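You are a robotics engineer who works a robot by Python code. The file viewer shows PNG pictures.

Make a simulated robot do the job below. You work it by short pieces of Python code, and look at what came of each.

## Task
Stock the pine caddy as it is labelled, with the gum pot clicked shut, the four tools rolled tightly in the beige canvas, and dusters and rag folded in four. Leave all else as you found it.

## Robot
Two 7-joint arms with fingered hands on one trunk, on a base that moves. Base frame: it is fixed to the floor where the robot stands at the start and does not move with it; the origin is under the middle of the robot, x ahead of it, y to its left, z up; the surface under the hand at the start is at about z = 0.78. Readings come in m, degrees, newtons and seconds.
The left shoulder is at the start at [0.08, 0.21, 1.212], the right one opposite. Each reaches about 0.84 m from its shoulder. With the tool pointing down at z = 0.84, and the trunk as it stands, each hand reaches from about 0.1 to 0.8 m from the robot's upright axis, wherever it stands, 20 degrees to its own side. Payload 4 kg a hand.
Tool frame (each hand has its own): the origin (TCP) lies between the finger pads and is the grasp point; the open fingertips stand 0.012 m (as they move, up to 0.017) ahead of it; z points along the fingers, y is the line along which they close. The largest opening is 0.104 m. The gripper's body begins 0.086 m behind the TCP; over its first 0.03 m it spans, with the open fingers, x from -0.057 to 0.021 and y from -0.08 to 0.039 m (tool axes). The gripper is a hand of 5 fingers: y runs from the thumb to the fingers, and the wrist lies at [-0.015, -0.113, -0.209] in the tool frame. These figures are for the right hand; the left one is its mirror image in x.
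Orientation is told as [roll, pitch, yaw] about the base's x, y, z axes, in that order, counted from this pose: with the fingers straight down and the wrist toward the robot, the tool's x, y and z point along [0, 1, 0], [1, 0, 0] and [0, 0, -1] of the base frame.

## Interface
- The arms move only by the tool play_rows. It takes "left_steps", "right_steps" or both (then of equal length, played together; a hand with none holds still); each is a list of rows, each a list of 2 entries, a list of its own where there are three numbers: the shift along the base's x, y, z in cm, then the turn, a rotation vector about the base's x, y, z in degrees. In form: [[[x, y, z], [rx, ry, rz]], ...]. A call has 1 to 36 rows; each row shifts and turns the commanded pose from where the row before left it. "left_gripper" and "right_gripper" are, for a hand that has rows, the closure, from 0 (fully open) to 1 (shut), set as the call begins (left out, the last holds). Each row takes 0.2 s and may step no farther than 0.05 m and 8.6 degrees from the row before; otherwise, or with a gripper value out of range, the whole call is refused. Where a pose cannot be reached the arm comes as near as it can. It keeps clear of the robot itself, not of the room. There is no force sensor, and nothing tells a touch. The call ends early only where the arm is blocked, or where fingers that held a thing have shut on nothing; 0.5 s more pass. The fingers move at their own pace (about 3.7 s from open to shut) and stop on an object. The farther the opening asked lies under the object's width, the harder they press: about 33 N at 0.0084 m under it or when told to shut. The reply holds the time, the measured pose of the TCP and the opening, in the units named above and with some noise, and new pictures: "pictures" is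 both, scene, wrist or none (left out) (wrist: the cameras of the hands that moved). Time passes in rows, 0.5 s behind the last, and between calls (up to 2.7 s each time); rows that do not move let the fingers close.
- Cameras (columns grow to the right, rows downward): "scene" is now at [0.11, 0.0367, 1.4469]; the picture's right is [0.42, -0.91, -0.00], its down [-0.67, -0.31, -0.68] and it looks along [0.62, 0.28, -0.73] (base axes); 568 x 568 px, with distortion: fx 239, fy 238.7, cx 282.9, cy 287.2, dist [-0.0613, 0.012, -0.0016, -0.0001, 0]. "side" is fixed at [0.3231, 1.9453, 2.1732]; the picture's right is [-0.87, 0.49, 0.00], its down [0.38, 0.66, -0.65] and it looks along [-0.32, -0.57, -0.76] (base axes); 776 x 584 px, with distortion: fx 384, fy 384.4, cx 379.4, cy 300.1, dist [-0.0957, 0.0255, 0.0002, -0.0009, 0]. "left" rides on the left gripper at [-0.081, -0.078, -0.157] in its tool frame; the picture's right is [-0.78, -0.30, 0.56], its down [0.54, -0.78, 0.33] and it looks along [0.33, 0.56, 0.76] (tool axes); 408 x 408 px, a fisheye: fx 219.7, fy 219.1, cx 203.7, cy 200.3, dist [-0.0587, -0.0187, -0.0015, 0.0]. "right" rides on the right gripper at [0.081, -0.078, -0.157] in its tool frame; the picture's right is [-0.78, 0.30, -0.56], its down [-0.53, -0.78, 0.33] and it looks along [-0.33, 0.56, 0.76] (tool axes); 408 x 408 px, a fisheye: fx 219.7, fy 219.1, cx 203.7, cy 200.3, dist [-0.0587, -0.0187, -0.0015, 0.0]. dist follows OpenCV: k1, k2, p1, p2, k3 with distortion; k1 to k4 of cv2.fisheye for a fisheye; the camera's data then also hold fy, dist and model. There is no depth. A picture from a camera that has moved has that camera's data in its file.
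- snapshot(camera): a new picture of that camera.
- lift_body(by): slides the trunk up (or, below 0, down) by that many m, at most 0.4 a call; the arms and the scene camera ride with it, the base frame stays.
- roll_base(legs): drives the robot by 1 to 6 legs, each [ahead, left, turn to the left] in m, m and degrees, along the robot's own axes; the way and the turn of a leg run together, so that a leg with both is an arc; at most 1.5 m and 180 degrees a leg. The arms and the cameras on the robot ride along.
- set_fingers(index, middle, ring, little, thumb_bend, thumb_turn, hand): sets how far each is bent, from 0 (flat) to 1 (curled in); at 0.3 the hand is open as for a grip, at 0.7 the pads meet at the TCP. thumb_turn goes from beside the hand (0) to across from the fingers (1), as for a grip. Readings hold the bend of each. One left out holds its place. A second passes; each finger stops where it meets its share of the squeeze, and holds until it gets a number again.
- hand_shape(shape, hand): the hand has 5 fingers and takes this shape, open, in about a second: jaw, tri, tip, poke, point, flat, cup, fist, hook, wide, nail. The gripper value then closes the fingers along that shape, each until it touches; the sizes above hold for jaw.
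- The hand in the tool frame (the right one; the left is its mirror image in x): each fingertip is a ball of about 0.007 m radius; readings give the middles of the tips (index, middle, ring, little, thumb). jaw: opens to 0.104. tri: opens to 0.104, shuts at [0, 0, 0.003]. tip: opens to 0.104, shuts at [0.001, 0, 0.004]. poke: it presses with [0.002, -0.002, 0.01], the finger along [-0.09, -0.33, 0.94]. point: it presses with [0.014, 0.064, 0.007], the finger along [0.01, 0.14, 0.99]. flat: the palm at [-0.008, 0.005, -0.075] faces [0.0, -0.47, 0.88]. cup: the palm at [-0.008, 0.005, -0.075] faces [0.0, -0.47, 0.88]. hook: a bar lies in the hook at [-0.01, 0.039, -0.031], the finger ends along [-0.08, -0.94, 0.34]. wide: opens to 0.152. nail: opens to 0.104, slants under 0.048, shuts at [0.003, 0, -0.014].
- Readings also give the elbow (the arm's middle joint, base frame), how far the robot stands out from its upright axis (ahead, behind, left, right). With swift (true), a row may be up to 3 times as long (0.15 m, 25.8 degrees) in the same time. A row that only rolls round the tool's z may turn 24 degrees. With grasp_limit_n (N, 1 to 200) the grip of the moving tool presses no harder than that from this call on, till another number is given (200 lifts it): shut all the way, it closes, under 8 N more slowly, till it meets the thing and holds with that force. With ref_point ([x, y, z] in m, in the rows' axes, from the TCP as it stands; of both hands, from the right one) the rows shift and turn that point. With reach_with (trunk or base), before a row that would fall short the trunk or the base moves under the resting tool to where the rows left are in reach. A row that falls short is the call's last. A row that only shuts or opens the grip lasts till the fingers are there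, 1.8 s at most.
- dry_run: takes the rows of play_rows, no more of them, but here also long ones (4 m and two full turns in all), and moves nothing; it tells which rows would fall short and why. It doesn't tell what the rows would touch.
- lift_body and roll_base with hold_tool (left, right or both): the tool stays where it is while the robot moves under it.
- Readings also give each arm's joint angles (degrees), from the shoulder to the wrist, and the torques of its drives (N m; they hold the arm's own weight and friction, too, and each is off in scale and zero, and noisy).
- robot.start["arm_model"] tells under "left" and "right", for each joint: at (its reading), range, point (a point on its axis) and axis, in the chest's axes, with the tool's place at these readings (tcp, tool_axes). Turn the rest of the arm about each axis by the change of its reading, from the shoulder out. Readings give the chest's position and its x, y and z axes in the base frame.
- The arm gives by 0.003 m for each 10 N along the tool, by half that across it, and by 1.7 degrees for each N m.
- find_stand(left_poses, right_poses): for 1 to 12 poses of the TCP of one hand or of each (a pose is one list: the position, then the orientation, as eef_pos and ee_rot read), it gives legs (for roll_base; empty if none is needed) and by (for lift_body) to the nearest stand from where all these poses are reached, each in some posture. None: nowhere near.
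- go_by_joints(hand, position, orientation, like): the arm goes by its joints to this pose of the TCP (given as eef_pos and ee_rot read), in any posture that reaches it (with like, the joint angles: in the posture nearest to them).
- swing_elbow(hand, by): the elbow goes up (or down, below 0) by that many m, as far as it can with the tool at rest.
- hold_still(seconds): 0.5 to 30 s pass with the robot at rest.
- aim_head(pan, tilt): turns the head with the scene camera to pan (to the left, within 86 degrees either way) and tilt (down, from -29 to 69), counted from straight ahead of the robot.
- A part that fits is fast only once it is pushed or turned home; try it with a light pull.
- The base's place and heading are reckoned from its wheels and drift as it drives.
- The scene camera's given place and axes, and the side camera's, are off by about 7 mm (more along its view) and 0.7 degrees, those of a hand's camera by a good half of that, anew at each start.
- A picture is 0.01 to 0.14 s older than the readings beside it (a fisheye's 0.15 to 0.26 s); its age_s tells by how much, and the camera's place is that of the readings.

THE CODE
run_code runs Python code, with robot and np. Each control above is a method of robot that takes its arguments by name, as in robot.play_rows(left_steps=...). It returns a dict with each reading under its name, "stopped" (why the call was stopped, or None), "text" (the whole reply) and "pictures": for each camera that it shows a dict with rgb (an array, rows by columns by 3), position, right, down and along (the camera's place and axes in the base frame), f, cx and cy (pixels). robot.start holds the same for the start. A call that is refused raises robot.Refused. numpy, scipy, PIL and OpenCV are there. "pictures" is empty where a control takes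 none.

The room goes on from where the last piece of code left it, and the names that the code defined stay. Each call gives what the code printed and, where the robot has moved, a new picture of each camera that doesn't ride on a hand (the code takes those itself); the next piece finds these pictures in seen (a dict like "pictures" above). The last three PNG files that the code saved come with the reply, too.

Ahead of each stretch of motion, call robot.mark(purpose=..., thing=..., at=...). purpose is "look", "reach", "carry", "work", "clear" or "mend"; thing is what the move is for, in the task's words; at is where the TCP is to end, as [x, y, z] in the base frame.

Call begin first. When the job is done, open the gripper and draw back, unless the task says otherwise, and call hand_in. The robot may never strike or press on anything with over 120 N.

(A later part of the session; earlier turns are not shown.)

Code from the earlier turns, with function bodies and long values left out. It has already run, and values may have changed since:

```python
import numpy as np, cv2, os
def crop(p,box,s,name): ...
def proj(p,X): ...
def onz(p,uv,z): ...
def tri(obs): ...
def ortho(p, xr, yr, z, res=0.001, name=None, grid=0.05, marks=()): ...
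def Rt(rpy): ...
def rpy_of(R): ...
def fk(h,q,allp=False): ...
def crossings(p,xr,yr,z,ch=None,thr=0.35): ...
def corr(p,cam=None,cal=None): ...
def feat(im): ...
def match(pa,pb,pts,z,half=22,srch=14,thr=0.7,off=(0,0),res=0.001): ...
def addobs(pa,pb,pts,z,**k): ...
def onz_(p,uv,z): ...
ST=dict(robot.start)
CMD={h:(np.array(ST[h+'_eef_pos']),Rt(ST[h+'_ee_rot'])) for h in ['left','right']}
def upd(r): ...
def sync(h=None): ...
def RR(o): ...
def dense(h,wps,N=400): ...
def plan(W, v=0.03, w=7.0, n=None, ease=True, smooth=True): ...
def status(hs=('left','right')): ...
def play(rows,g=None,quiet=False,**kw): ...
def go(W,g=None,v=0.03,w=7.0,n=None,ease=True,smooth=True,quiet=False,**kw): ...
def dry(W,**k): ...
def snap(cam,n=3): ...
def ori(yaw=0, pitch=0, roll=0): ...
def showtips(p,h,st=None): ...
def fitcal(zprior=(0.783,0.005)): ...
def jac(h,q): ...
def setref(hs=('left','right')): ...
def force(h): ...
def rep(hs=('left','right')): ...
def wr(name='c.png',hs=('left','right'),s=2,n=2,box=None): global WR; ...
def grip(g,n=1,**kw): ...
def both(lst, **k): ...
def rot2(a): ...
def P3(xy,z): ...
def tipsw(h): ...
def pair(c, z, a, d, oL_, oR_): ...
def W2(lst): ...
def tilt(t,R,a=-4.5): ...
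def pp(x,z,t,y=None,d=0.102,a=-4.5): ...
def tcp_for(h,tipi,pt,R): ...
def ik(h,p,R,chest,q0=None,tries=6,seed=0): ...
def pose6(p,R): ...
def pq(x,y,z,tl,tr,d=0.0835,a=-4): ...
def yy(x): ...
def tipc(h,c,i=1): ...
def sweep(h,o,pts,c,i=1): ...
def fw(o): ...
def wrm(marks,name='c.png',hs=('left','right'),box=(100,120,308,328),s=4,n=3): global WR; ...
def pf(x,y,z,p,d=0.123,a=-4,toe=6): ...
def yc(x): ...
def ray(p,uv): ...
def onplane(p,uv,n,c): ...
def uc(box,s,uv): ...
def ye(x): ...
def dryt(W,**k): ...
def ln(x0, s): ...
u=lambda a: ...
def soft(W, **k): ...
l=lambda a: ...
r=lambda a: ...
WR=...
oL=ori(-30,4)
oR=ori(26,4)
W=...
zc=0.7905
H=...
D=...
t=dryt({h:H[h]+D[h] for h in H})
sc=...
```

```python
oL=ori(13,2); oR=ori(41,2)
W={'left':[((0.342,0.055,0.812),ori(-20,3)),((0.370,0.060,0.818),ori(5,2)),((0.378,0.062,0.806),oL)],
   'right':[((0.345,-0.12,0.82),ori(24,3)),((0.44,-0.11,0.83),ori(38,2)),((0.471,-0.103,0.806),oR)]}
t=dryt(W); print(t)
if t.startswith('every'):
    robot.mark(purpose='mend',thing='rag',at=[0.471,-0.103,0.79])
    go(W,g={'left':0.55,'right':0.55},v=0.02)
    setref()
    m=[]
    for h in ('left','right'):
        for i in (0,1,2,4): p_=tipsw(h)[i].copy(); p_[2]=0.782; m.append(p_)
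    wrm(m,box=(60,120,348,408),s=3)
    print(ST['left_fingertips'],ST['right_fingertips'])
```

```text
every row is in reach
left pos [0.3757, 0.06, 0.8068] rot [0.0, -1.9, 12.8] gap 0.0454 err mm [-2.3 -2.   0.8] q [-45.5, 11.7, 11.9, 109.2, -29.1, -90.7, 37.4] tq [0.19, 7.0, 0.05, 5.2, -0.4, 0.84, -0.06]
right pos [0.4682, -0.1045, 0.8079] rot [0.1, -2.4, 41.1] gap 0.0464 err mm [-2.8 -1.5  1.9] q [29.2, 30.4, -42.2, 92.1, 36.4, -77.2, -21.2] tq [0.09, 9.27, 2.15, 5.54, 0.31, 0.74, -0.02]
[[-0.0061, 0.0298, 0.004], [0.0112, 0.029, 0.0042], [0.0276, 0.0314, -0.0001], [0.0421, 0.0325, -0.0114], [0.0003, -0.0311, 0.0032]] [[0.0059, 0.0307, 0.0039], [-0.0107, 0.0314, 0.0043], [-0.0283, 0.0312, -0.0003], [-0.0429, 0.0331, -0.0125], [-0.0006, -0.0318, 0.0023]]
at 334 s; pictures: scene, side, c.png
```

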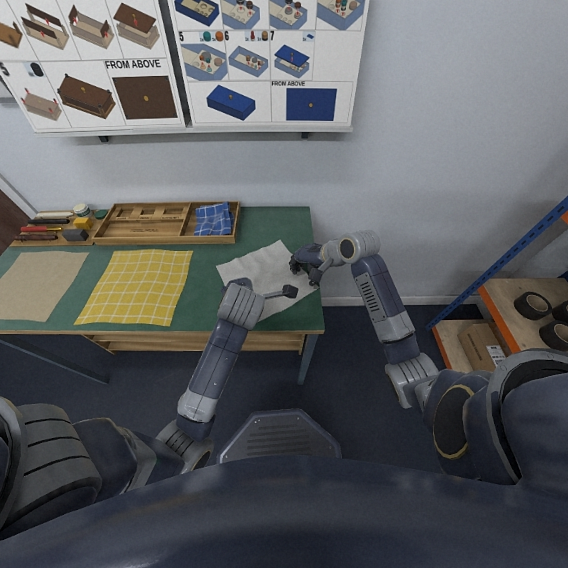

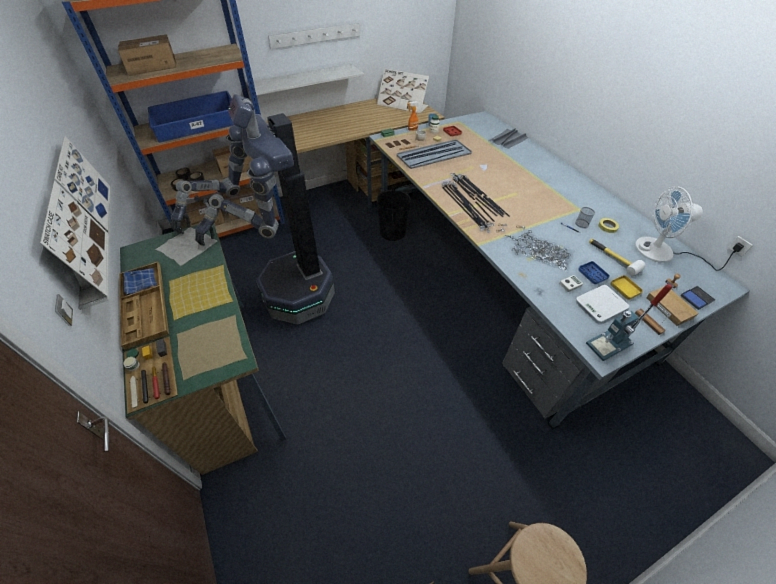

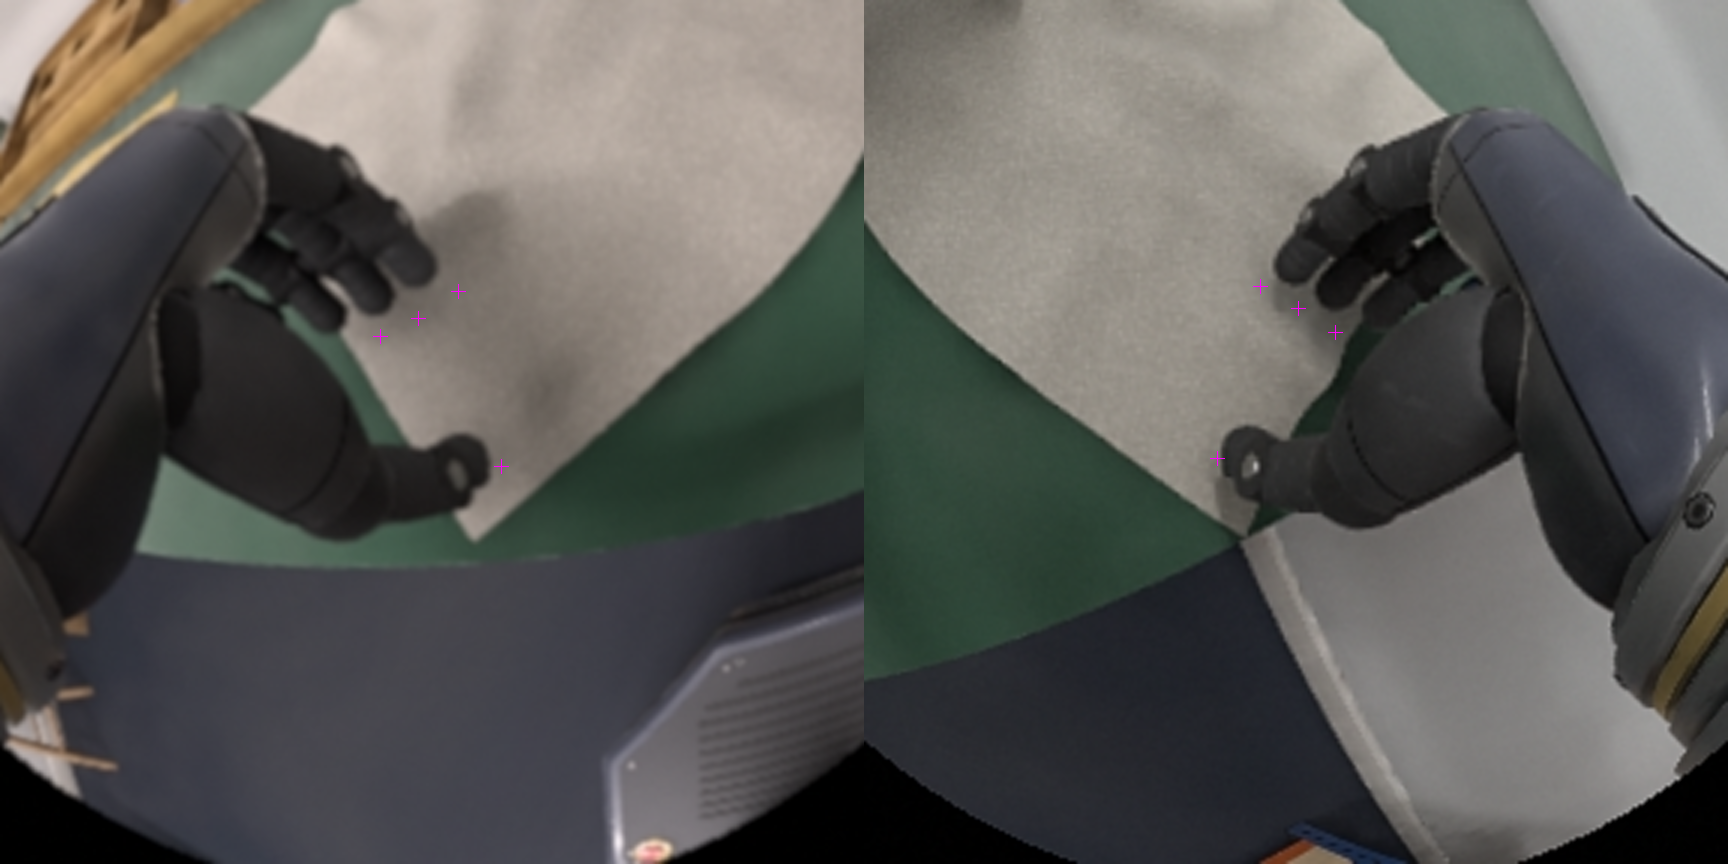

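```python
sync()
pL=CMD['left'][0].copy(); pR=CMD['right'][0].copy(); pL[2]=pR[2]=0.790
robot.mark(purpose='work',thing='rag',at=[0.313,-0.10,0.80])
go({'left':[(pL,oL)],'right':[(pR,oR)]},n=2,quiet=True); rep()
grip({'left':1.0,'right':1.0}); rep()
go({'left':[(pL+[-0.002,0,0.012],oL)],'right':[(pR+[-0.006,0,0.012],oR)]},n=2,quiet=True); rep()
wr('c.png')
```

```text
l cmd z 0.7900 err [-0.4 -0.6  3.1] F [ 0.4 -0.4  4.2] gap 0.0454 tipz [  4.    4.2  -0.1 -11.4   2.9] tipy [ 29.8  29.   31.4  32.5 -31.4]
r cmd z 0.7900 err [-0.5  0.2  3.3] F [-1.5 -0.9  8.4] gap 0.0468 tipz [  3.9   4.3  -0.3 -12.5   3.1] tipy [ 30.7  31.4  31.2  33.1 -31.2]
l cmd z 0.7900 err [-1.  -0.1  3.1] F [-0.7 -0.4  4.9] gap 0.0 tipz [  4.2   3.8   0.3 -11.7   4.1] tipy [ 1.8 -0.8  0.4  0.5 -8.5]
r cmd z 0.7900 err [-0.7 -0.2  0.9] F [-0.2 -0.8  2.8] gap 0.0 tipz [  2.1   1.3   0.6 -12.1   0.4] tipy [-2.4 -6.2 -0.3  1.4 -9.1]
l cmd z 0.8020 err [0.1 0.2 0.2] F [ 1.9 -0.2 -1.6] gap 0.0 tipz [  5.2   3.9   0.3 -11.7   0.9] tipy [ 4.8 -0.6  0.4  0.5  0.2]
r cmd z 0.8020 err [0.1 0.2 0.7] F [-1.2 -1.   0.9] gap 0.0 tipz [  3.4   1.3   0.6 -12.1  -0.8] tipy [-1.9 -6.2 -0.3  1.4 -6.7]
at 340 s; pictures: scene, side, c.png
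```

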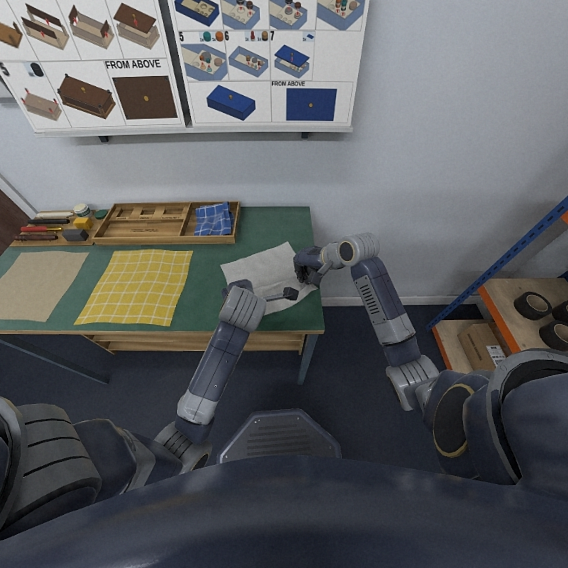

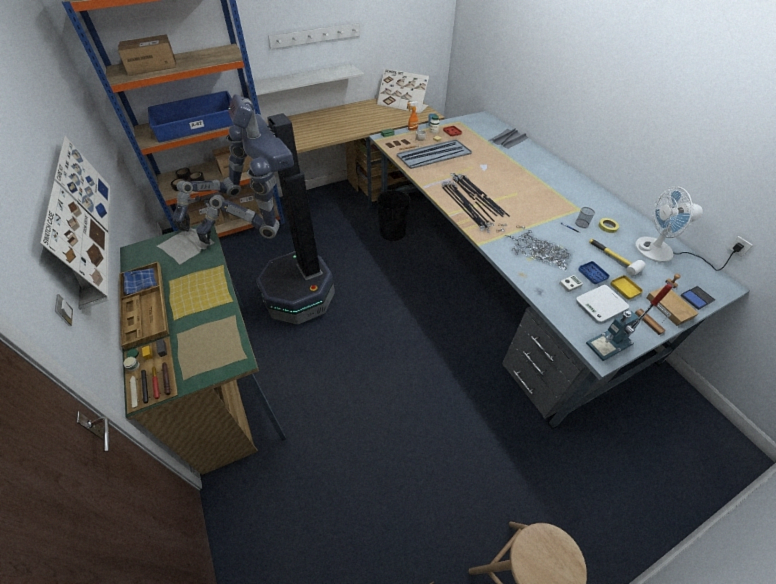

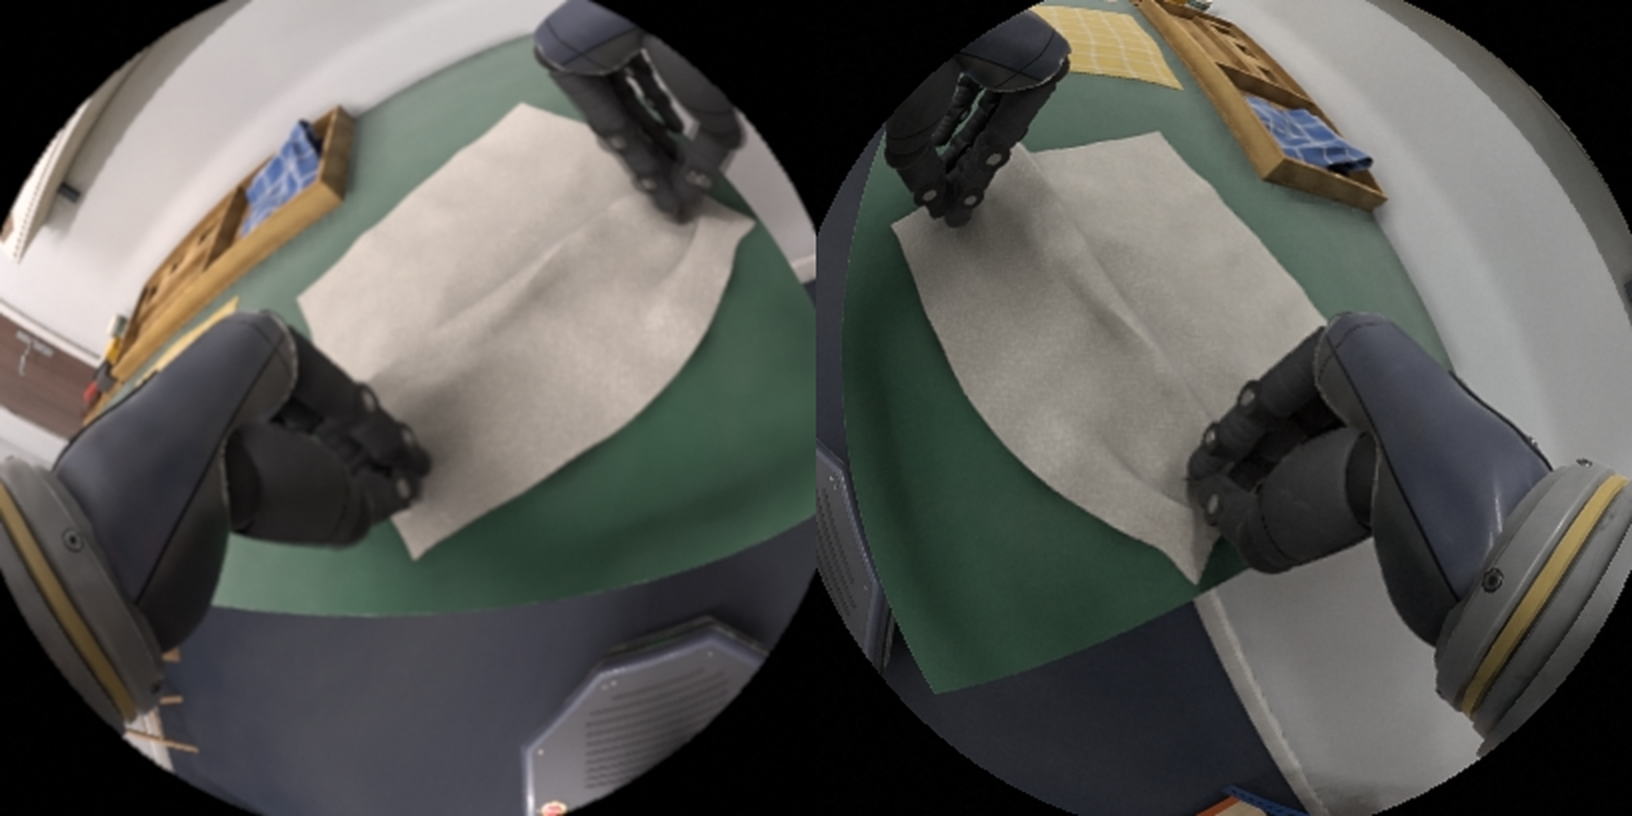

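```python
go({'left':[((0.368,0.066,0.835),ori(8,4))],'right':[((0.445,-0.112,0.835),ori(35,4))]},v=0.015,quiet=True); rep()
wr('c.png')
```

```text
STOPPED stopped in row 4 (right hand): the held thing left the tool; the commanded pose is now the measured one
left pos [0.3681, 0.0656, 0.8352] rot [0.3, -4.2, 8.2] gap 0.0 err mm [ 0.1 -0.4  0.2] q [-44.6, 11.2, 11.1, 115.4, -27.9, -92.3, 30.9] tq [-0.39, 6.39, -0.09, 5.13, -0.43, 0.8, 0.02]
right pos [0.4449, -0.1121, 0.835] rot [0.1, -3.9, 34.8] gap 0.0 err mm [-0.1 -0.1  0. ] q [32.2, 26.8, -42.9, 102.5, 31.3, -81.2, -13.6] tq [-0.61, 8.59, 1.39, 5.25, 0.22, 0.78, -0.02]
Traceback (most recent call last):
  File "code110", line 1, in <module>
    go({'left':[((0.368,0.066,0.835),ori(8,4))],'right':[((0.445,-0.112,0.835),ori(35,4))]},v=0.015,quiet=True); rep()
    ~~^^^^^^^^^^^^^^^^^^^^^^^^^^^^^^^^^^^^^^^^^^^^^^^^^^^^^^^^^^^^^^^^^^^^^^^^^^^^^^^^^^^^^^^^^^^^^^^^^^^^^^^^^
  File "code8", line 53, in go
    def go(W,g=None,v=0.03,w=7.0,n=None,ease=True,smooth=True,quiet=False,**kw): return play(plan(W,v,w,n,ease,smooth),g,quiet,**kw)
                                                                                        ~~~~^^^^^^^^^^^^^^^^^^^^^^^^^^^^^^^^^^^^^^^^
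  File "code8", line 50, in play
    raise RuntimeError('stopped')
RuntimeError: stopped
at 341 s; pictures: scene, side
```

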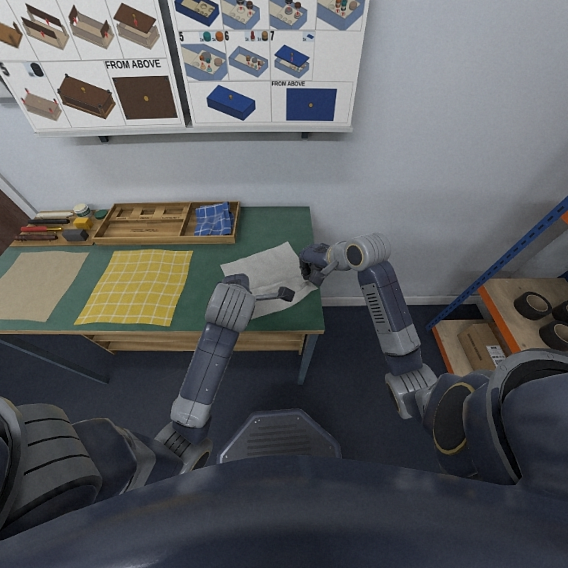

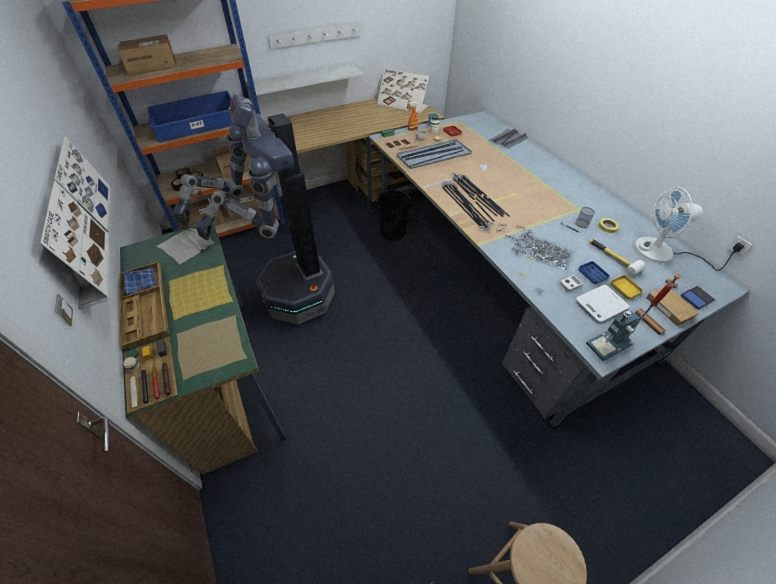

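```python
wr('c.png',n=4)
ortho(WR['left'],(0.28,0.68),(-0.2,0.2),0.783,res=0.0005,name='a.png',grid=0.02)
ortho(WR['right'],(0.28,0.68),(-0.2,0.2),0.783,res=0.0005,name='b.png',grid=0.02)
```

```text
at 341 s; pictures: c.png, a.png, b.png
```

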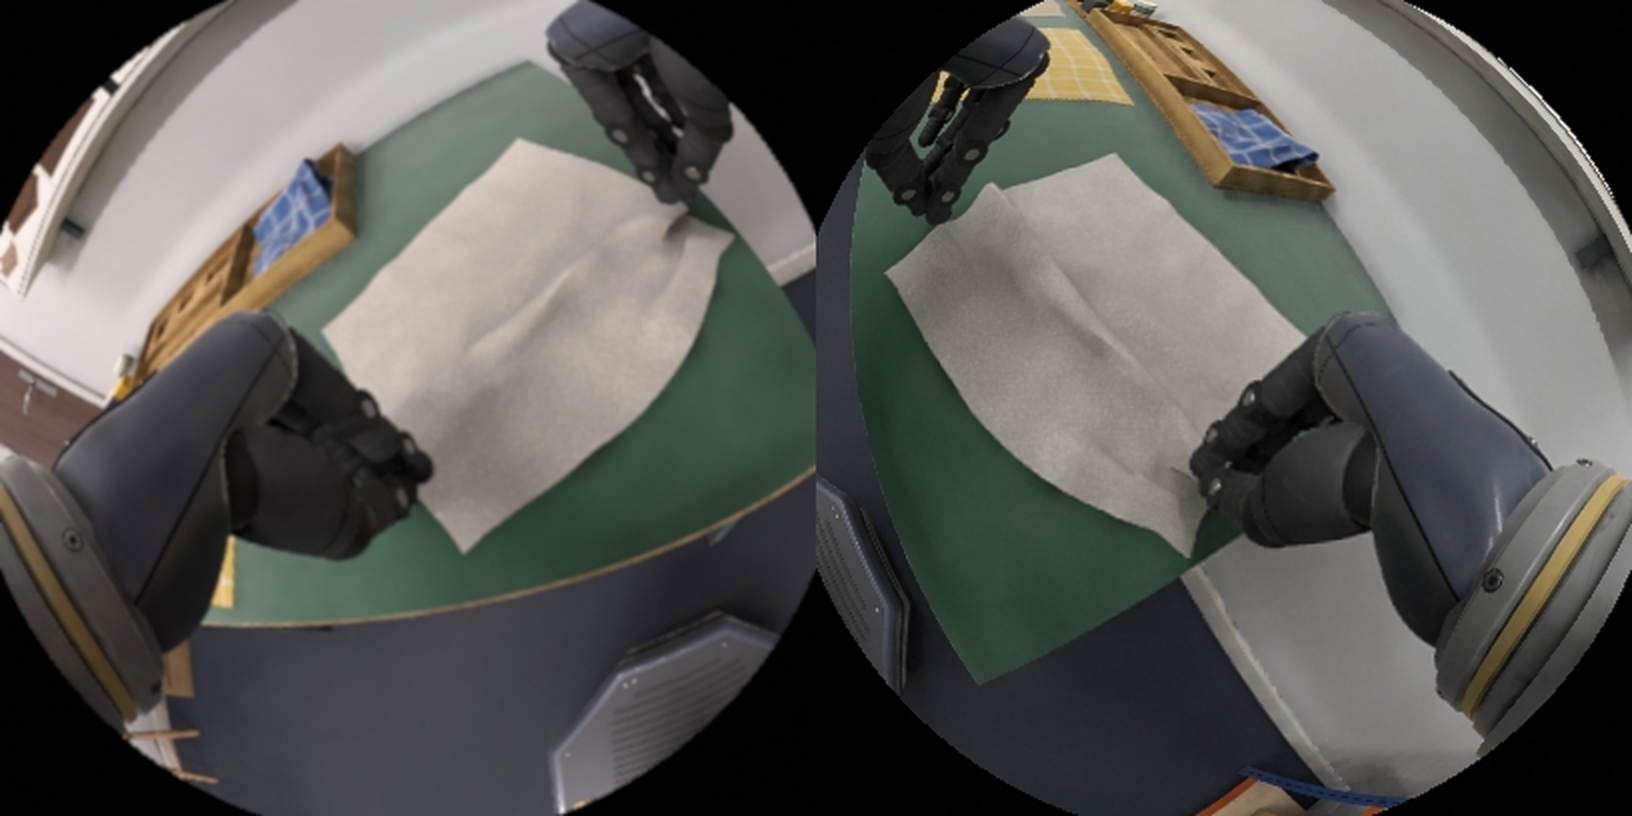

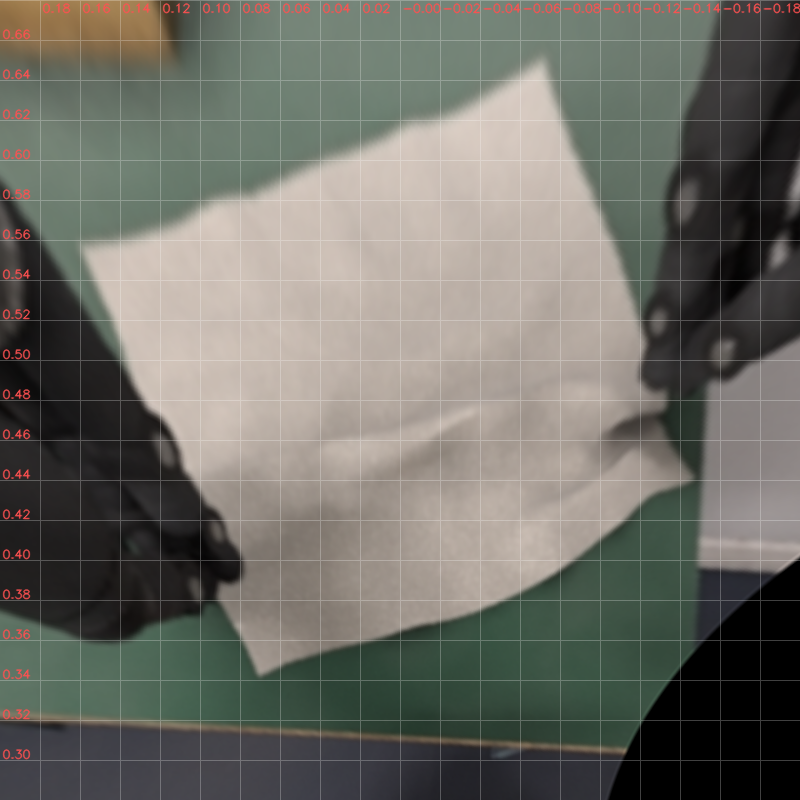

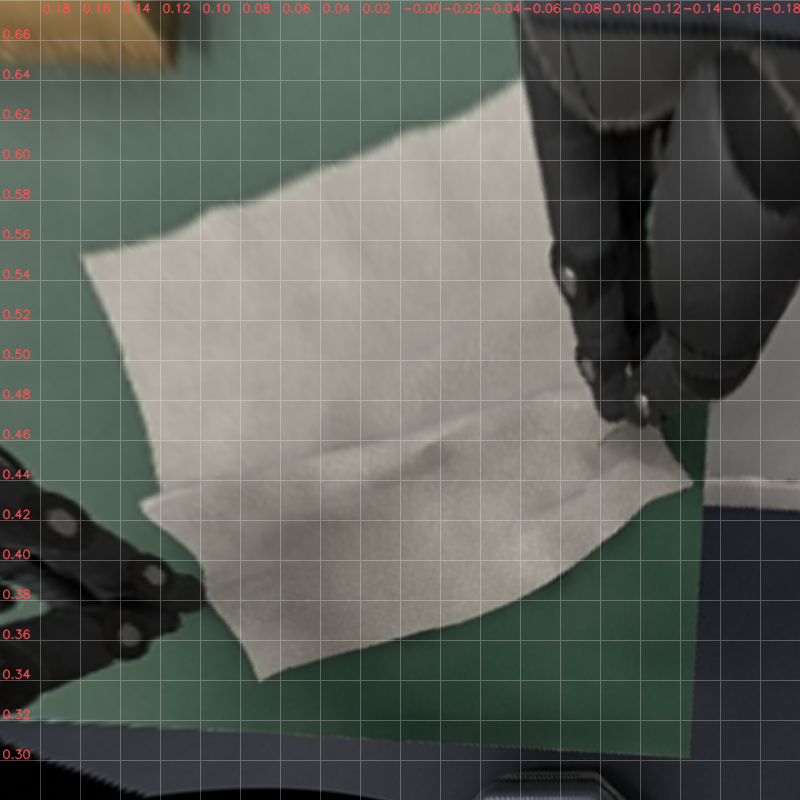

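```python
oL=ori(8,0.7); oR=ori(33,0.7)
W={'left':[((0.39,0.078,0.842),oL),((0.418,0.089,0.832),oL),((0.420,0.090,0.812),oL)],
   'right':[((0.45,-0.108,0.842),oR),((0.458,-0.104,0.832),oR),((0.459,-0.104,0.812),oR)]}
robot.mark(purpose='mend',thing='rag',at=[0.459,-0.104,0.79])
go(W,g={'left':0.55,'right':0.55},n=8)
setref()
m=[]
for h in ('left','right'):
    for i in (0,1,2,4): p_=tipsw(h)[i].copy(); p_[2]=0.782; m.append(p_)
wrm(m,box=(40,40,368,368),s=2.5)
for h in ('left','right'): print(np.round(tipsw(h)[:,2],4))
```

```text
left pos [0.4193, 0.0899, 0.8125] rot [-0.1, -0.8, 8.1] gap 0.0464 err mm [-0.7 -0.1  0.5] q [-37.0, 16.6, 15.6, 105.4, -21.3, -86.7, 22.9] tq [-0.39, 7.3, -0.47, 5.68, -0.31, 0.8, 0.0]
right pos [0.4591, -0.1041, 0.812] rot [-0.1, -0.8, 33.0] gap 0.0472 err mm [ 0.1 -0.1  0. ] q [28.4, 28.7, -43.5, 96.5, 28.5, -79.1, -10.4] tq [-0.2, 9.17, 1.8, 5.24, 0.13, 0.79, -0.09]
[0.8092 0.8088 0.8121 0.8252 0.8084]
[0.8087 0.8083 0.8126 0.824  0.8083]
at 344 s; pictures: scene, side, c.png
```

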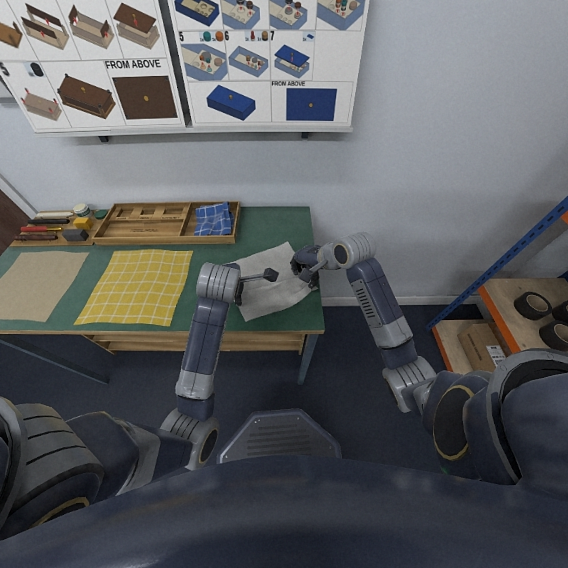

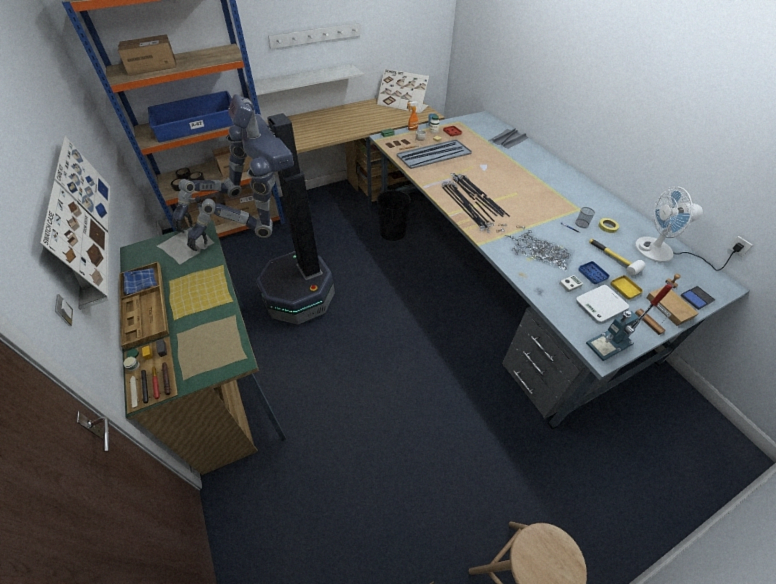

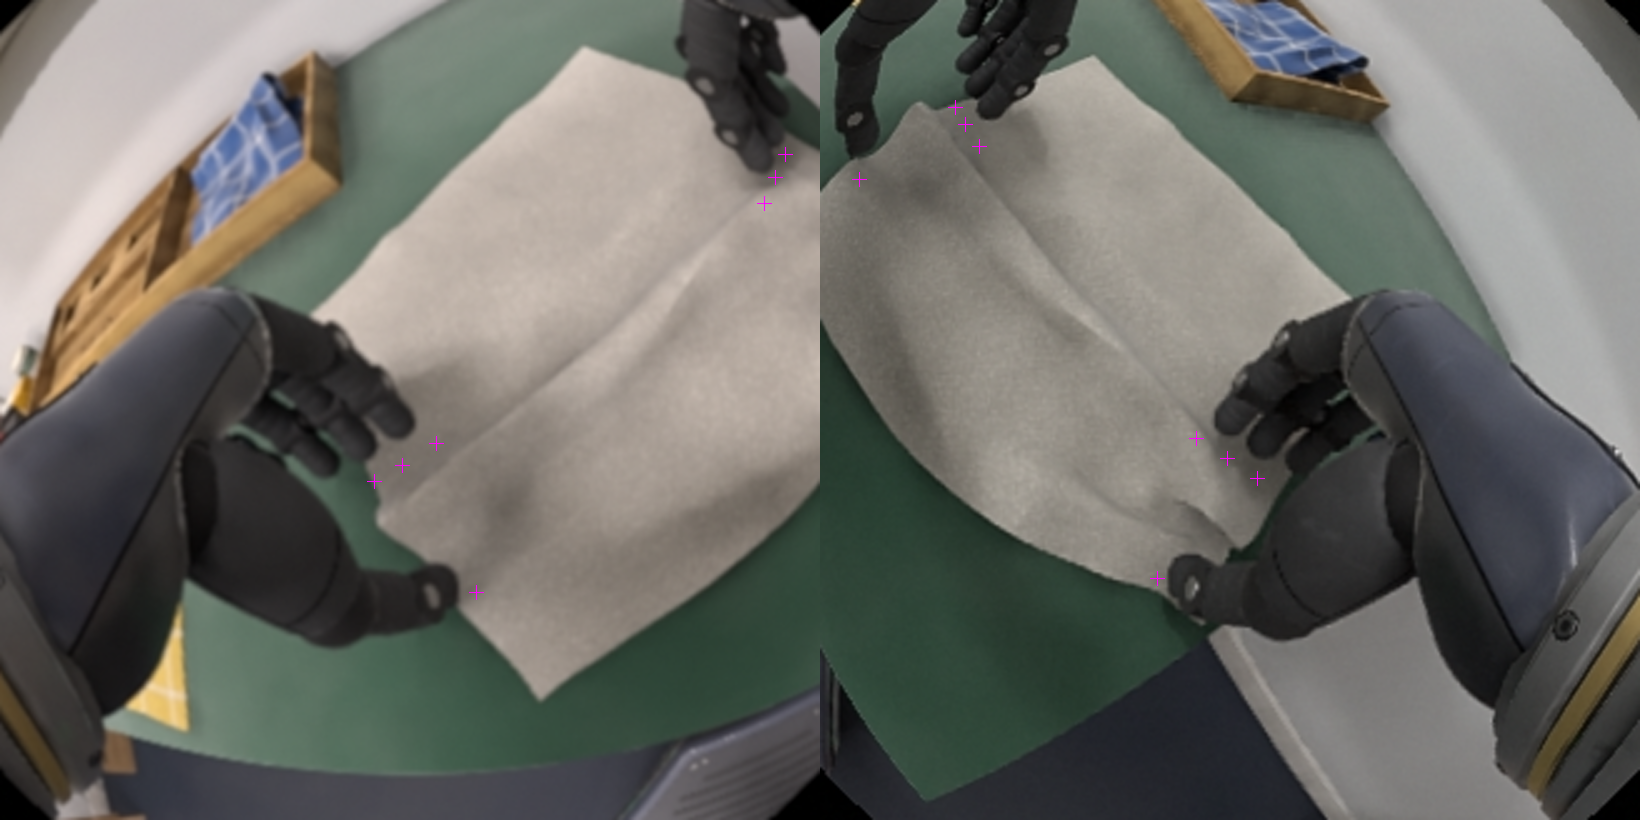

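```python
pL=np.array([0.422,0.086,0.790]); pR=np.array([0.463,-0.101,0.790])
robot.mark(purpose='mend',thing='rag',at=list(map(float,pR)))
oL=ori(8,0.4); oR=ori(33,0.4)
go({'left':[(pL,oL)],'right':[(pR,oR)]},n=3,quiet=True); rep()
grip({'left':1.0,'right':1.0}); rep()
soft({'left':[(pL+[-0.004,0,0.016],oL)],'right':[(pR+[-0.010,-0.002,0.016],oR)]},n=3,quiet=True); rep()
wr('c.png')
```

```text
l cmd z 0.7900 err [-0.8 -0.1  2.8] F [-1.5  1.   4.7] gap 0.0468 tipz [  3.7   4.1   0.8 -12.3   3.2] tipy [ 30.8  30.8  31.3  33.  -31.9]
r cmd z 0.7900 err [-0.3  0.1  2.6] F [-0.6 -0.3  4.8] gap 0.0475 tipz [  3.7   3.7  -0.1 -11.5   3.3] tipy [ 31.   31.   30.7  33.1 -32.1]
l cmd z 0.7900 err [-1.  -1.2  1.8] F [-0.  -0.9  3.1] gap 0.0 tipz [  2.    3.2   0.  -12.1   1.9] tipy [ -1.2  -1.9  -0.1   2.2 -13.8]
r cmd z 0.7900 err [-0.3 -0.5  2.3] F [-0.8 -1.1  6.6] gap 0.0 tipz [  2.9   4.   -0.1 -12.7   0.3] tipy [  3.3  -0.2   0.    1.6 -12.5]
l cmd z 0.8060 err [-0.6 -0.4  0.1] F [ 0.9 -0.3 -1.6] gap 0.0 tipz [  3.4   3.2   0.  -12.1   1.8] tipy [ -0.5  -1.9  -0.1   2.2 -13.4]
r cmd z 0.8060 err [-0.3 -0.4  0.1] F [-0.2  0.   1.1] gap 0.0 tipz [  5.1   4.7  -0.1 -12.7   0.8] tipy [ 4.  -0.2  0.   1.6 -7.1]
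at 349 s; pictures: scene, side, c.png
```

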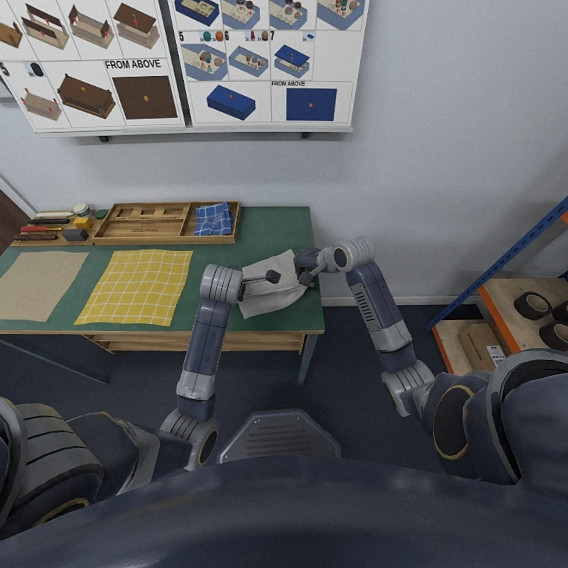

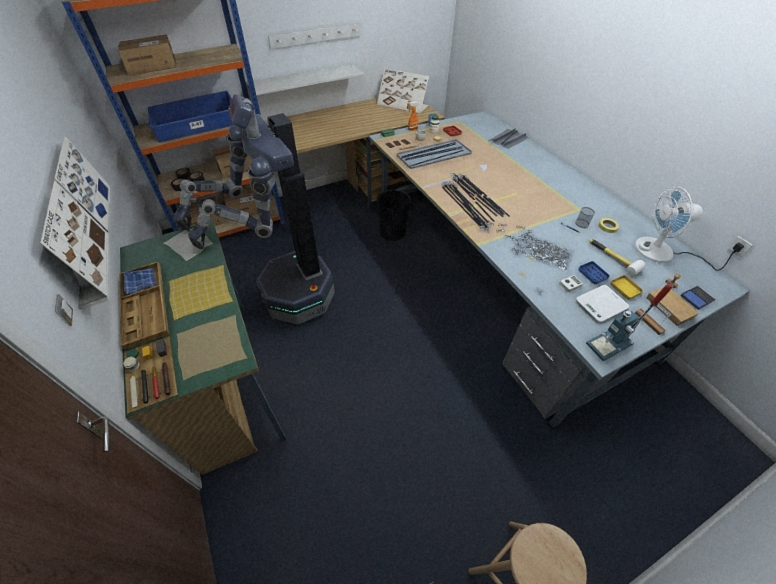

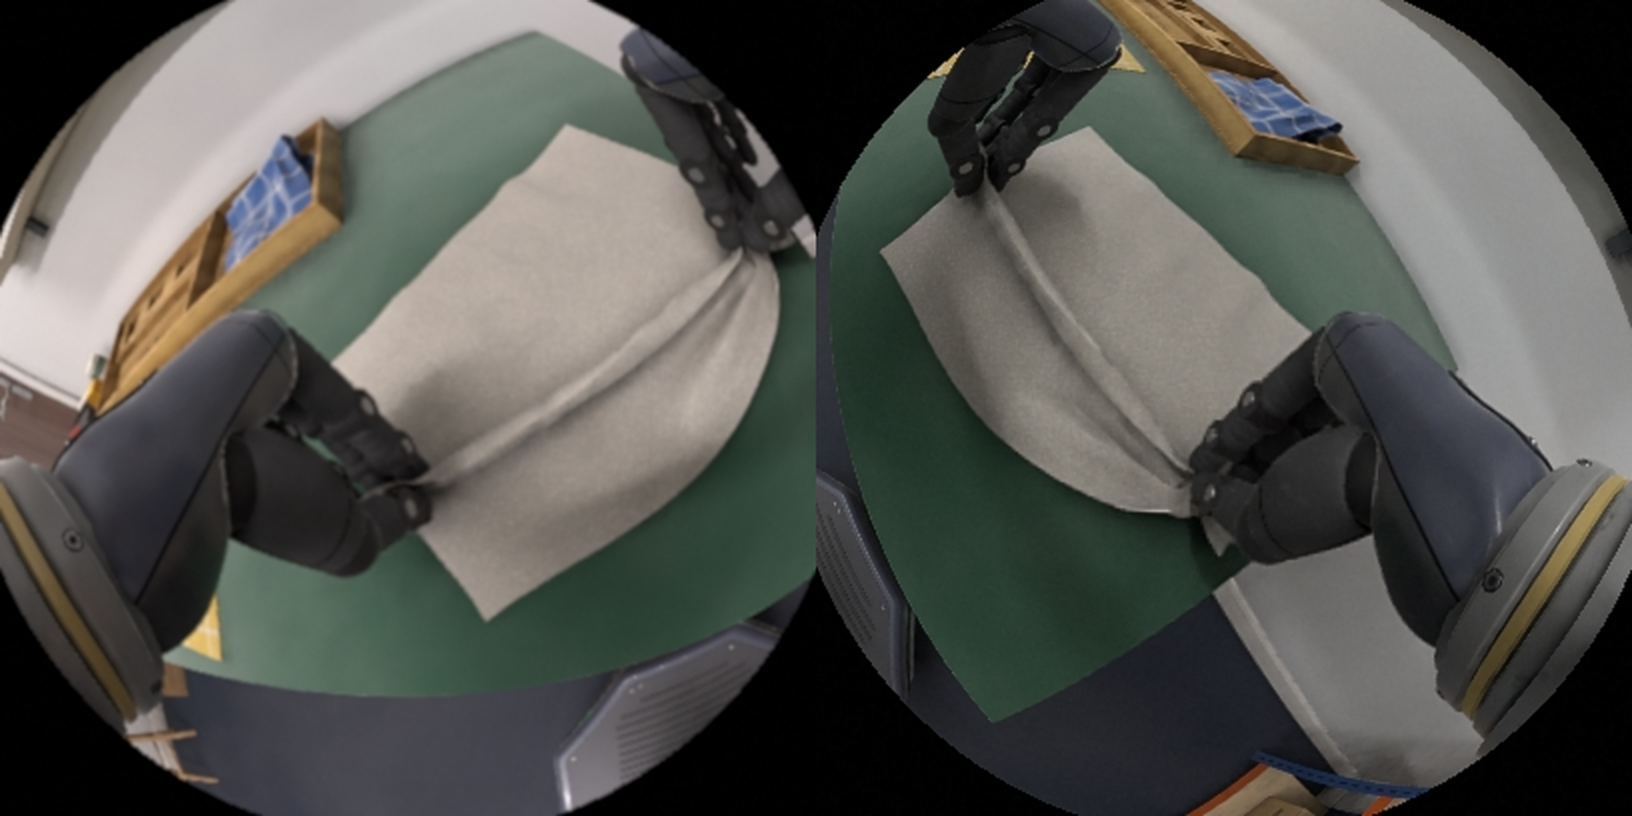

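```python
W={'left':[((0.40,0.080,0.808),ori(-4,1)),((0.372,0.075,0.803),ori(-17,1))],'right':[((0.385,-0.110,0.812),ori(20,1)),((0.310,-0.107,0.803),ori(8,1))]}
t=dryt(W); print(t)
if t.startswith('every'):
    robot.mark(purpose='work',thing='rag',at=[0.31,-0.107,0.803])
    go(W,v=0.02)
    wr('c.png')
    ortho(WR['left'],(0.22,0.62),(-0.2,0.2),0.783,res=0.0005,name='a.png',grid=0.02)
```

```text
every row is in reach
left pos [0.3712, 0.0756, 0.8032] rot [-0.1, -1.0, -17.2] gap 0.0 err mm [-0.8  0.6  0.2] q [-34.0, 6.7, 15.3, 114.3, -2.1, -82.7, 0.2] tq [0.02, 6.07, 0.25, 5.27, -0.05, 0.75, -0.02]
right pos [0.3097, -0.1069, 0.8028] rot [-0.3, -1.0, 8.0] gap 0.0 err mm [-0.3  0.1 -0.2] q [32.1, -12.9, -48.0, 127.4, -12.6, -80.1, 1.9] tq [-0.06, 1.33, -0.96, 4.94, -0.03, 0.66, -0.03]
at 351 s; pictures: scene, side, c.png, a.png
```

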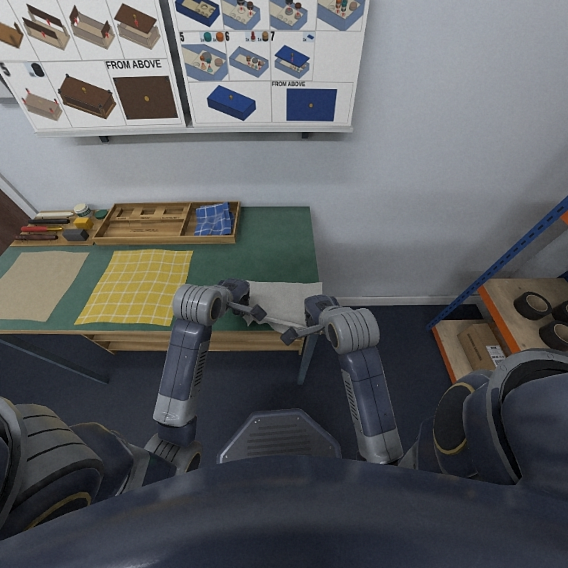

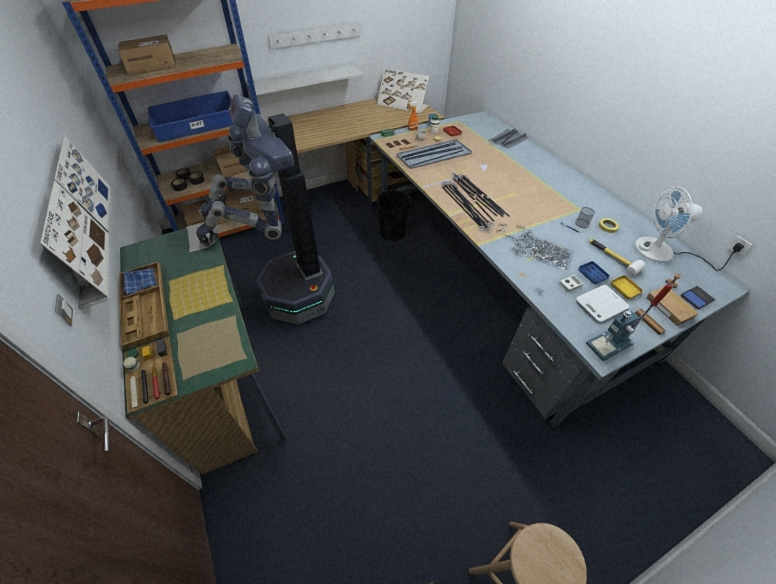

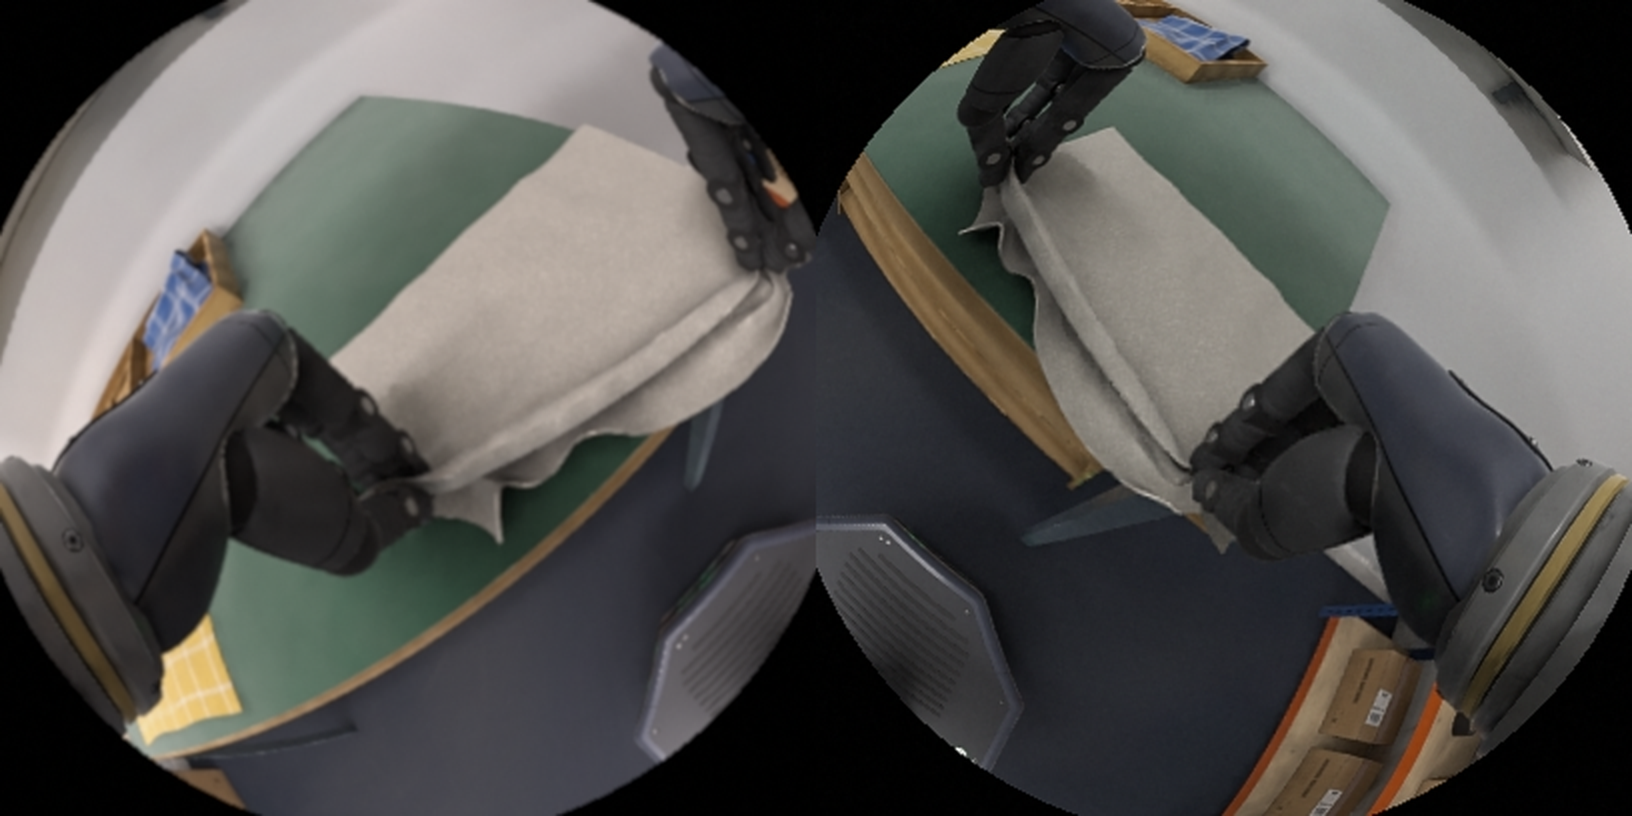

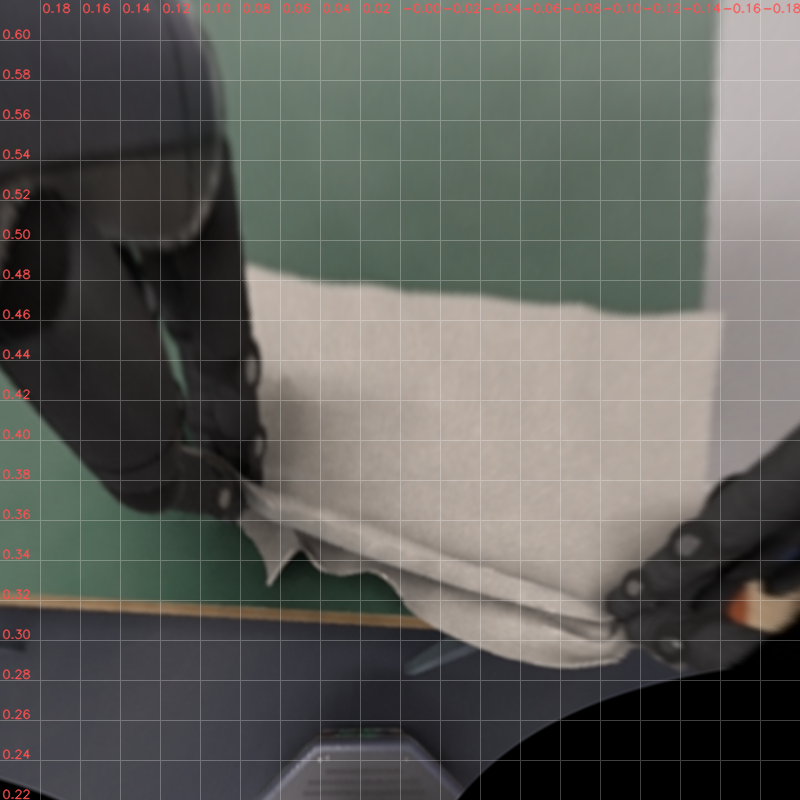

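```python
robot.mark(purpose='work',thing='rag',at=[0.338,-0.105,0.79])
go({'left':[((0.374,0.075,0.7905),ori(-12,0.4))],'right':[((0.318,-0.107,0.7905),ori(4,-1))]},n=2,quiet=True)
soft({'left':[((0.384,0.076,0.7905),ori(-10,0.4))],'right':[((0.338,-0.107,0.7905),ori(2,-1))]},g={'left':0.3,'right':0.3},n=12,ease=False,quiet=True); rep()
wr('c.png')
ortho(WR['left'],(0.22,0.62),(-0.2,0.2),0.783,res=0.0005,name='a.png',grid=0.02)
ortho(WR['right'],(0.22,0.62),(-0.2,0.2),0.783,res=0.0005,name='b.png',grid=0.02)
```

```text
l cmd z 0.7905 err [-1.6  0.1  2. ] F [-0.3 -0.8  3.8] gap 0.072 tipz [  3.8   3.5  -0.3 -12.3   3. ] tipy [ 43.6  42.1  43.8  42.4 -44.9]
r cmd z 0.7905 err [0.1 1.1 2.3] F [0.7 0.5 8.5] gap 0.072 tipz [  4.2   2.9   0.3 -11.3   1.8] tipy [ 42.9  40.4  44.   42.2 -45.2]
at 355 s; pictures: scene, side, c.png, a.png, b.png
```

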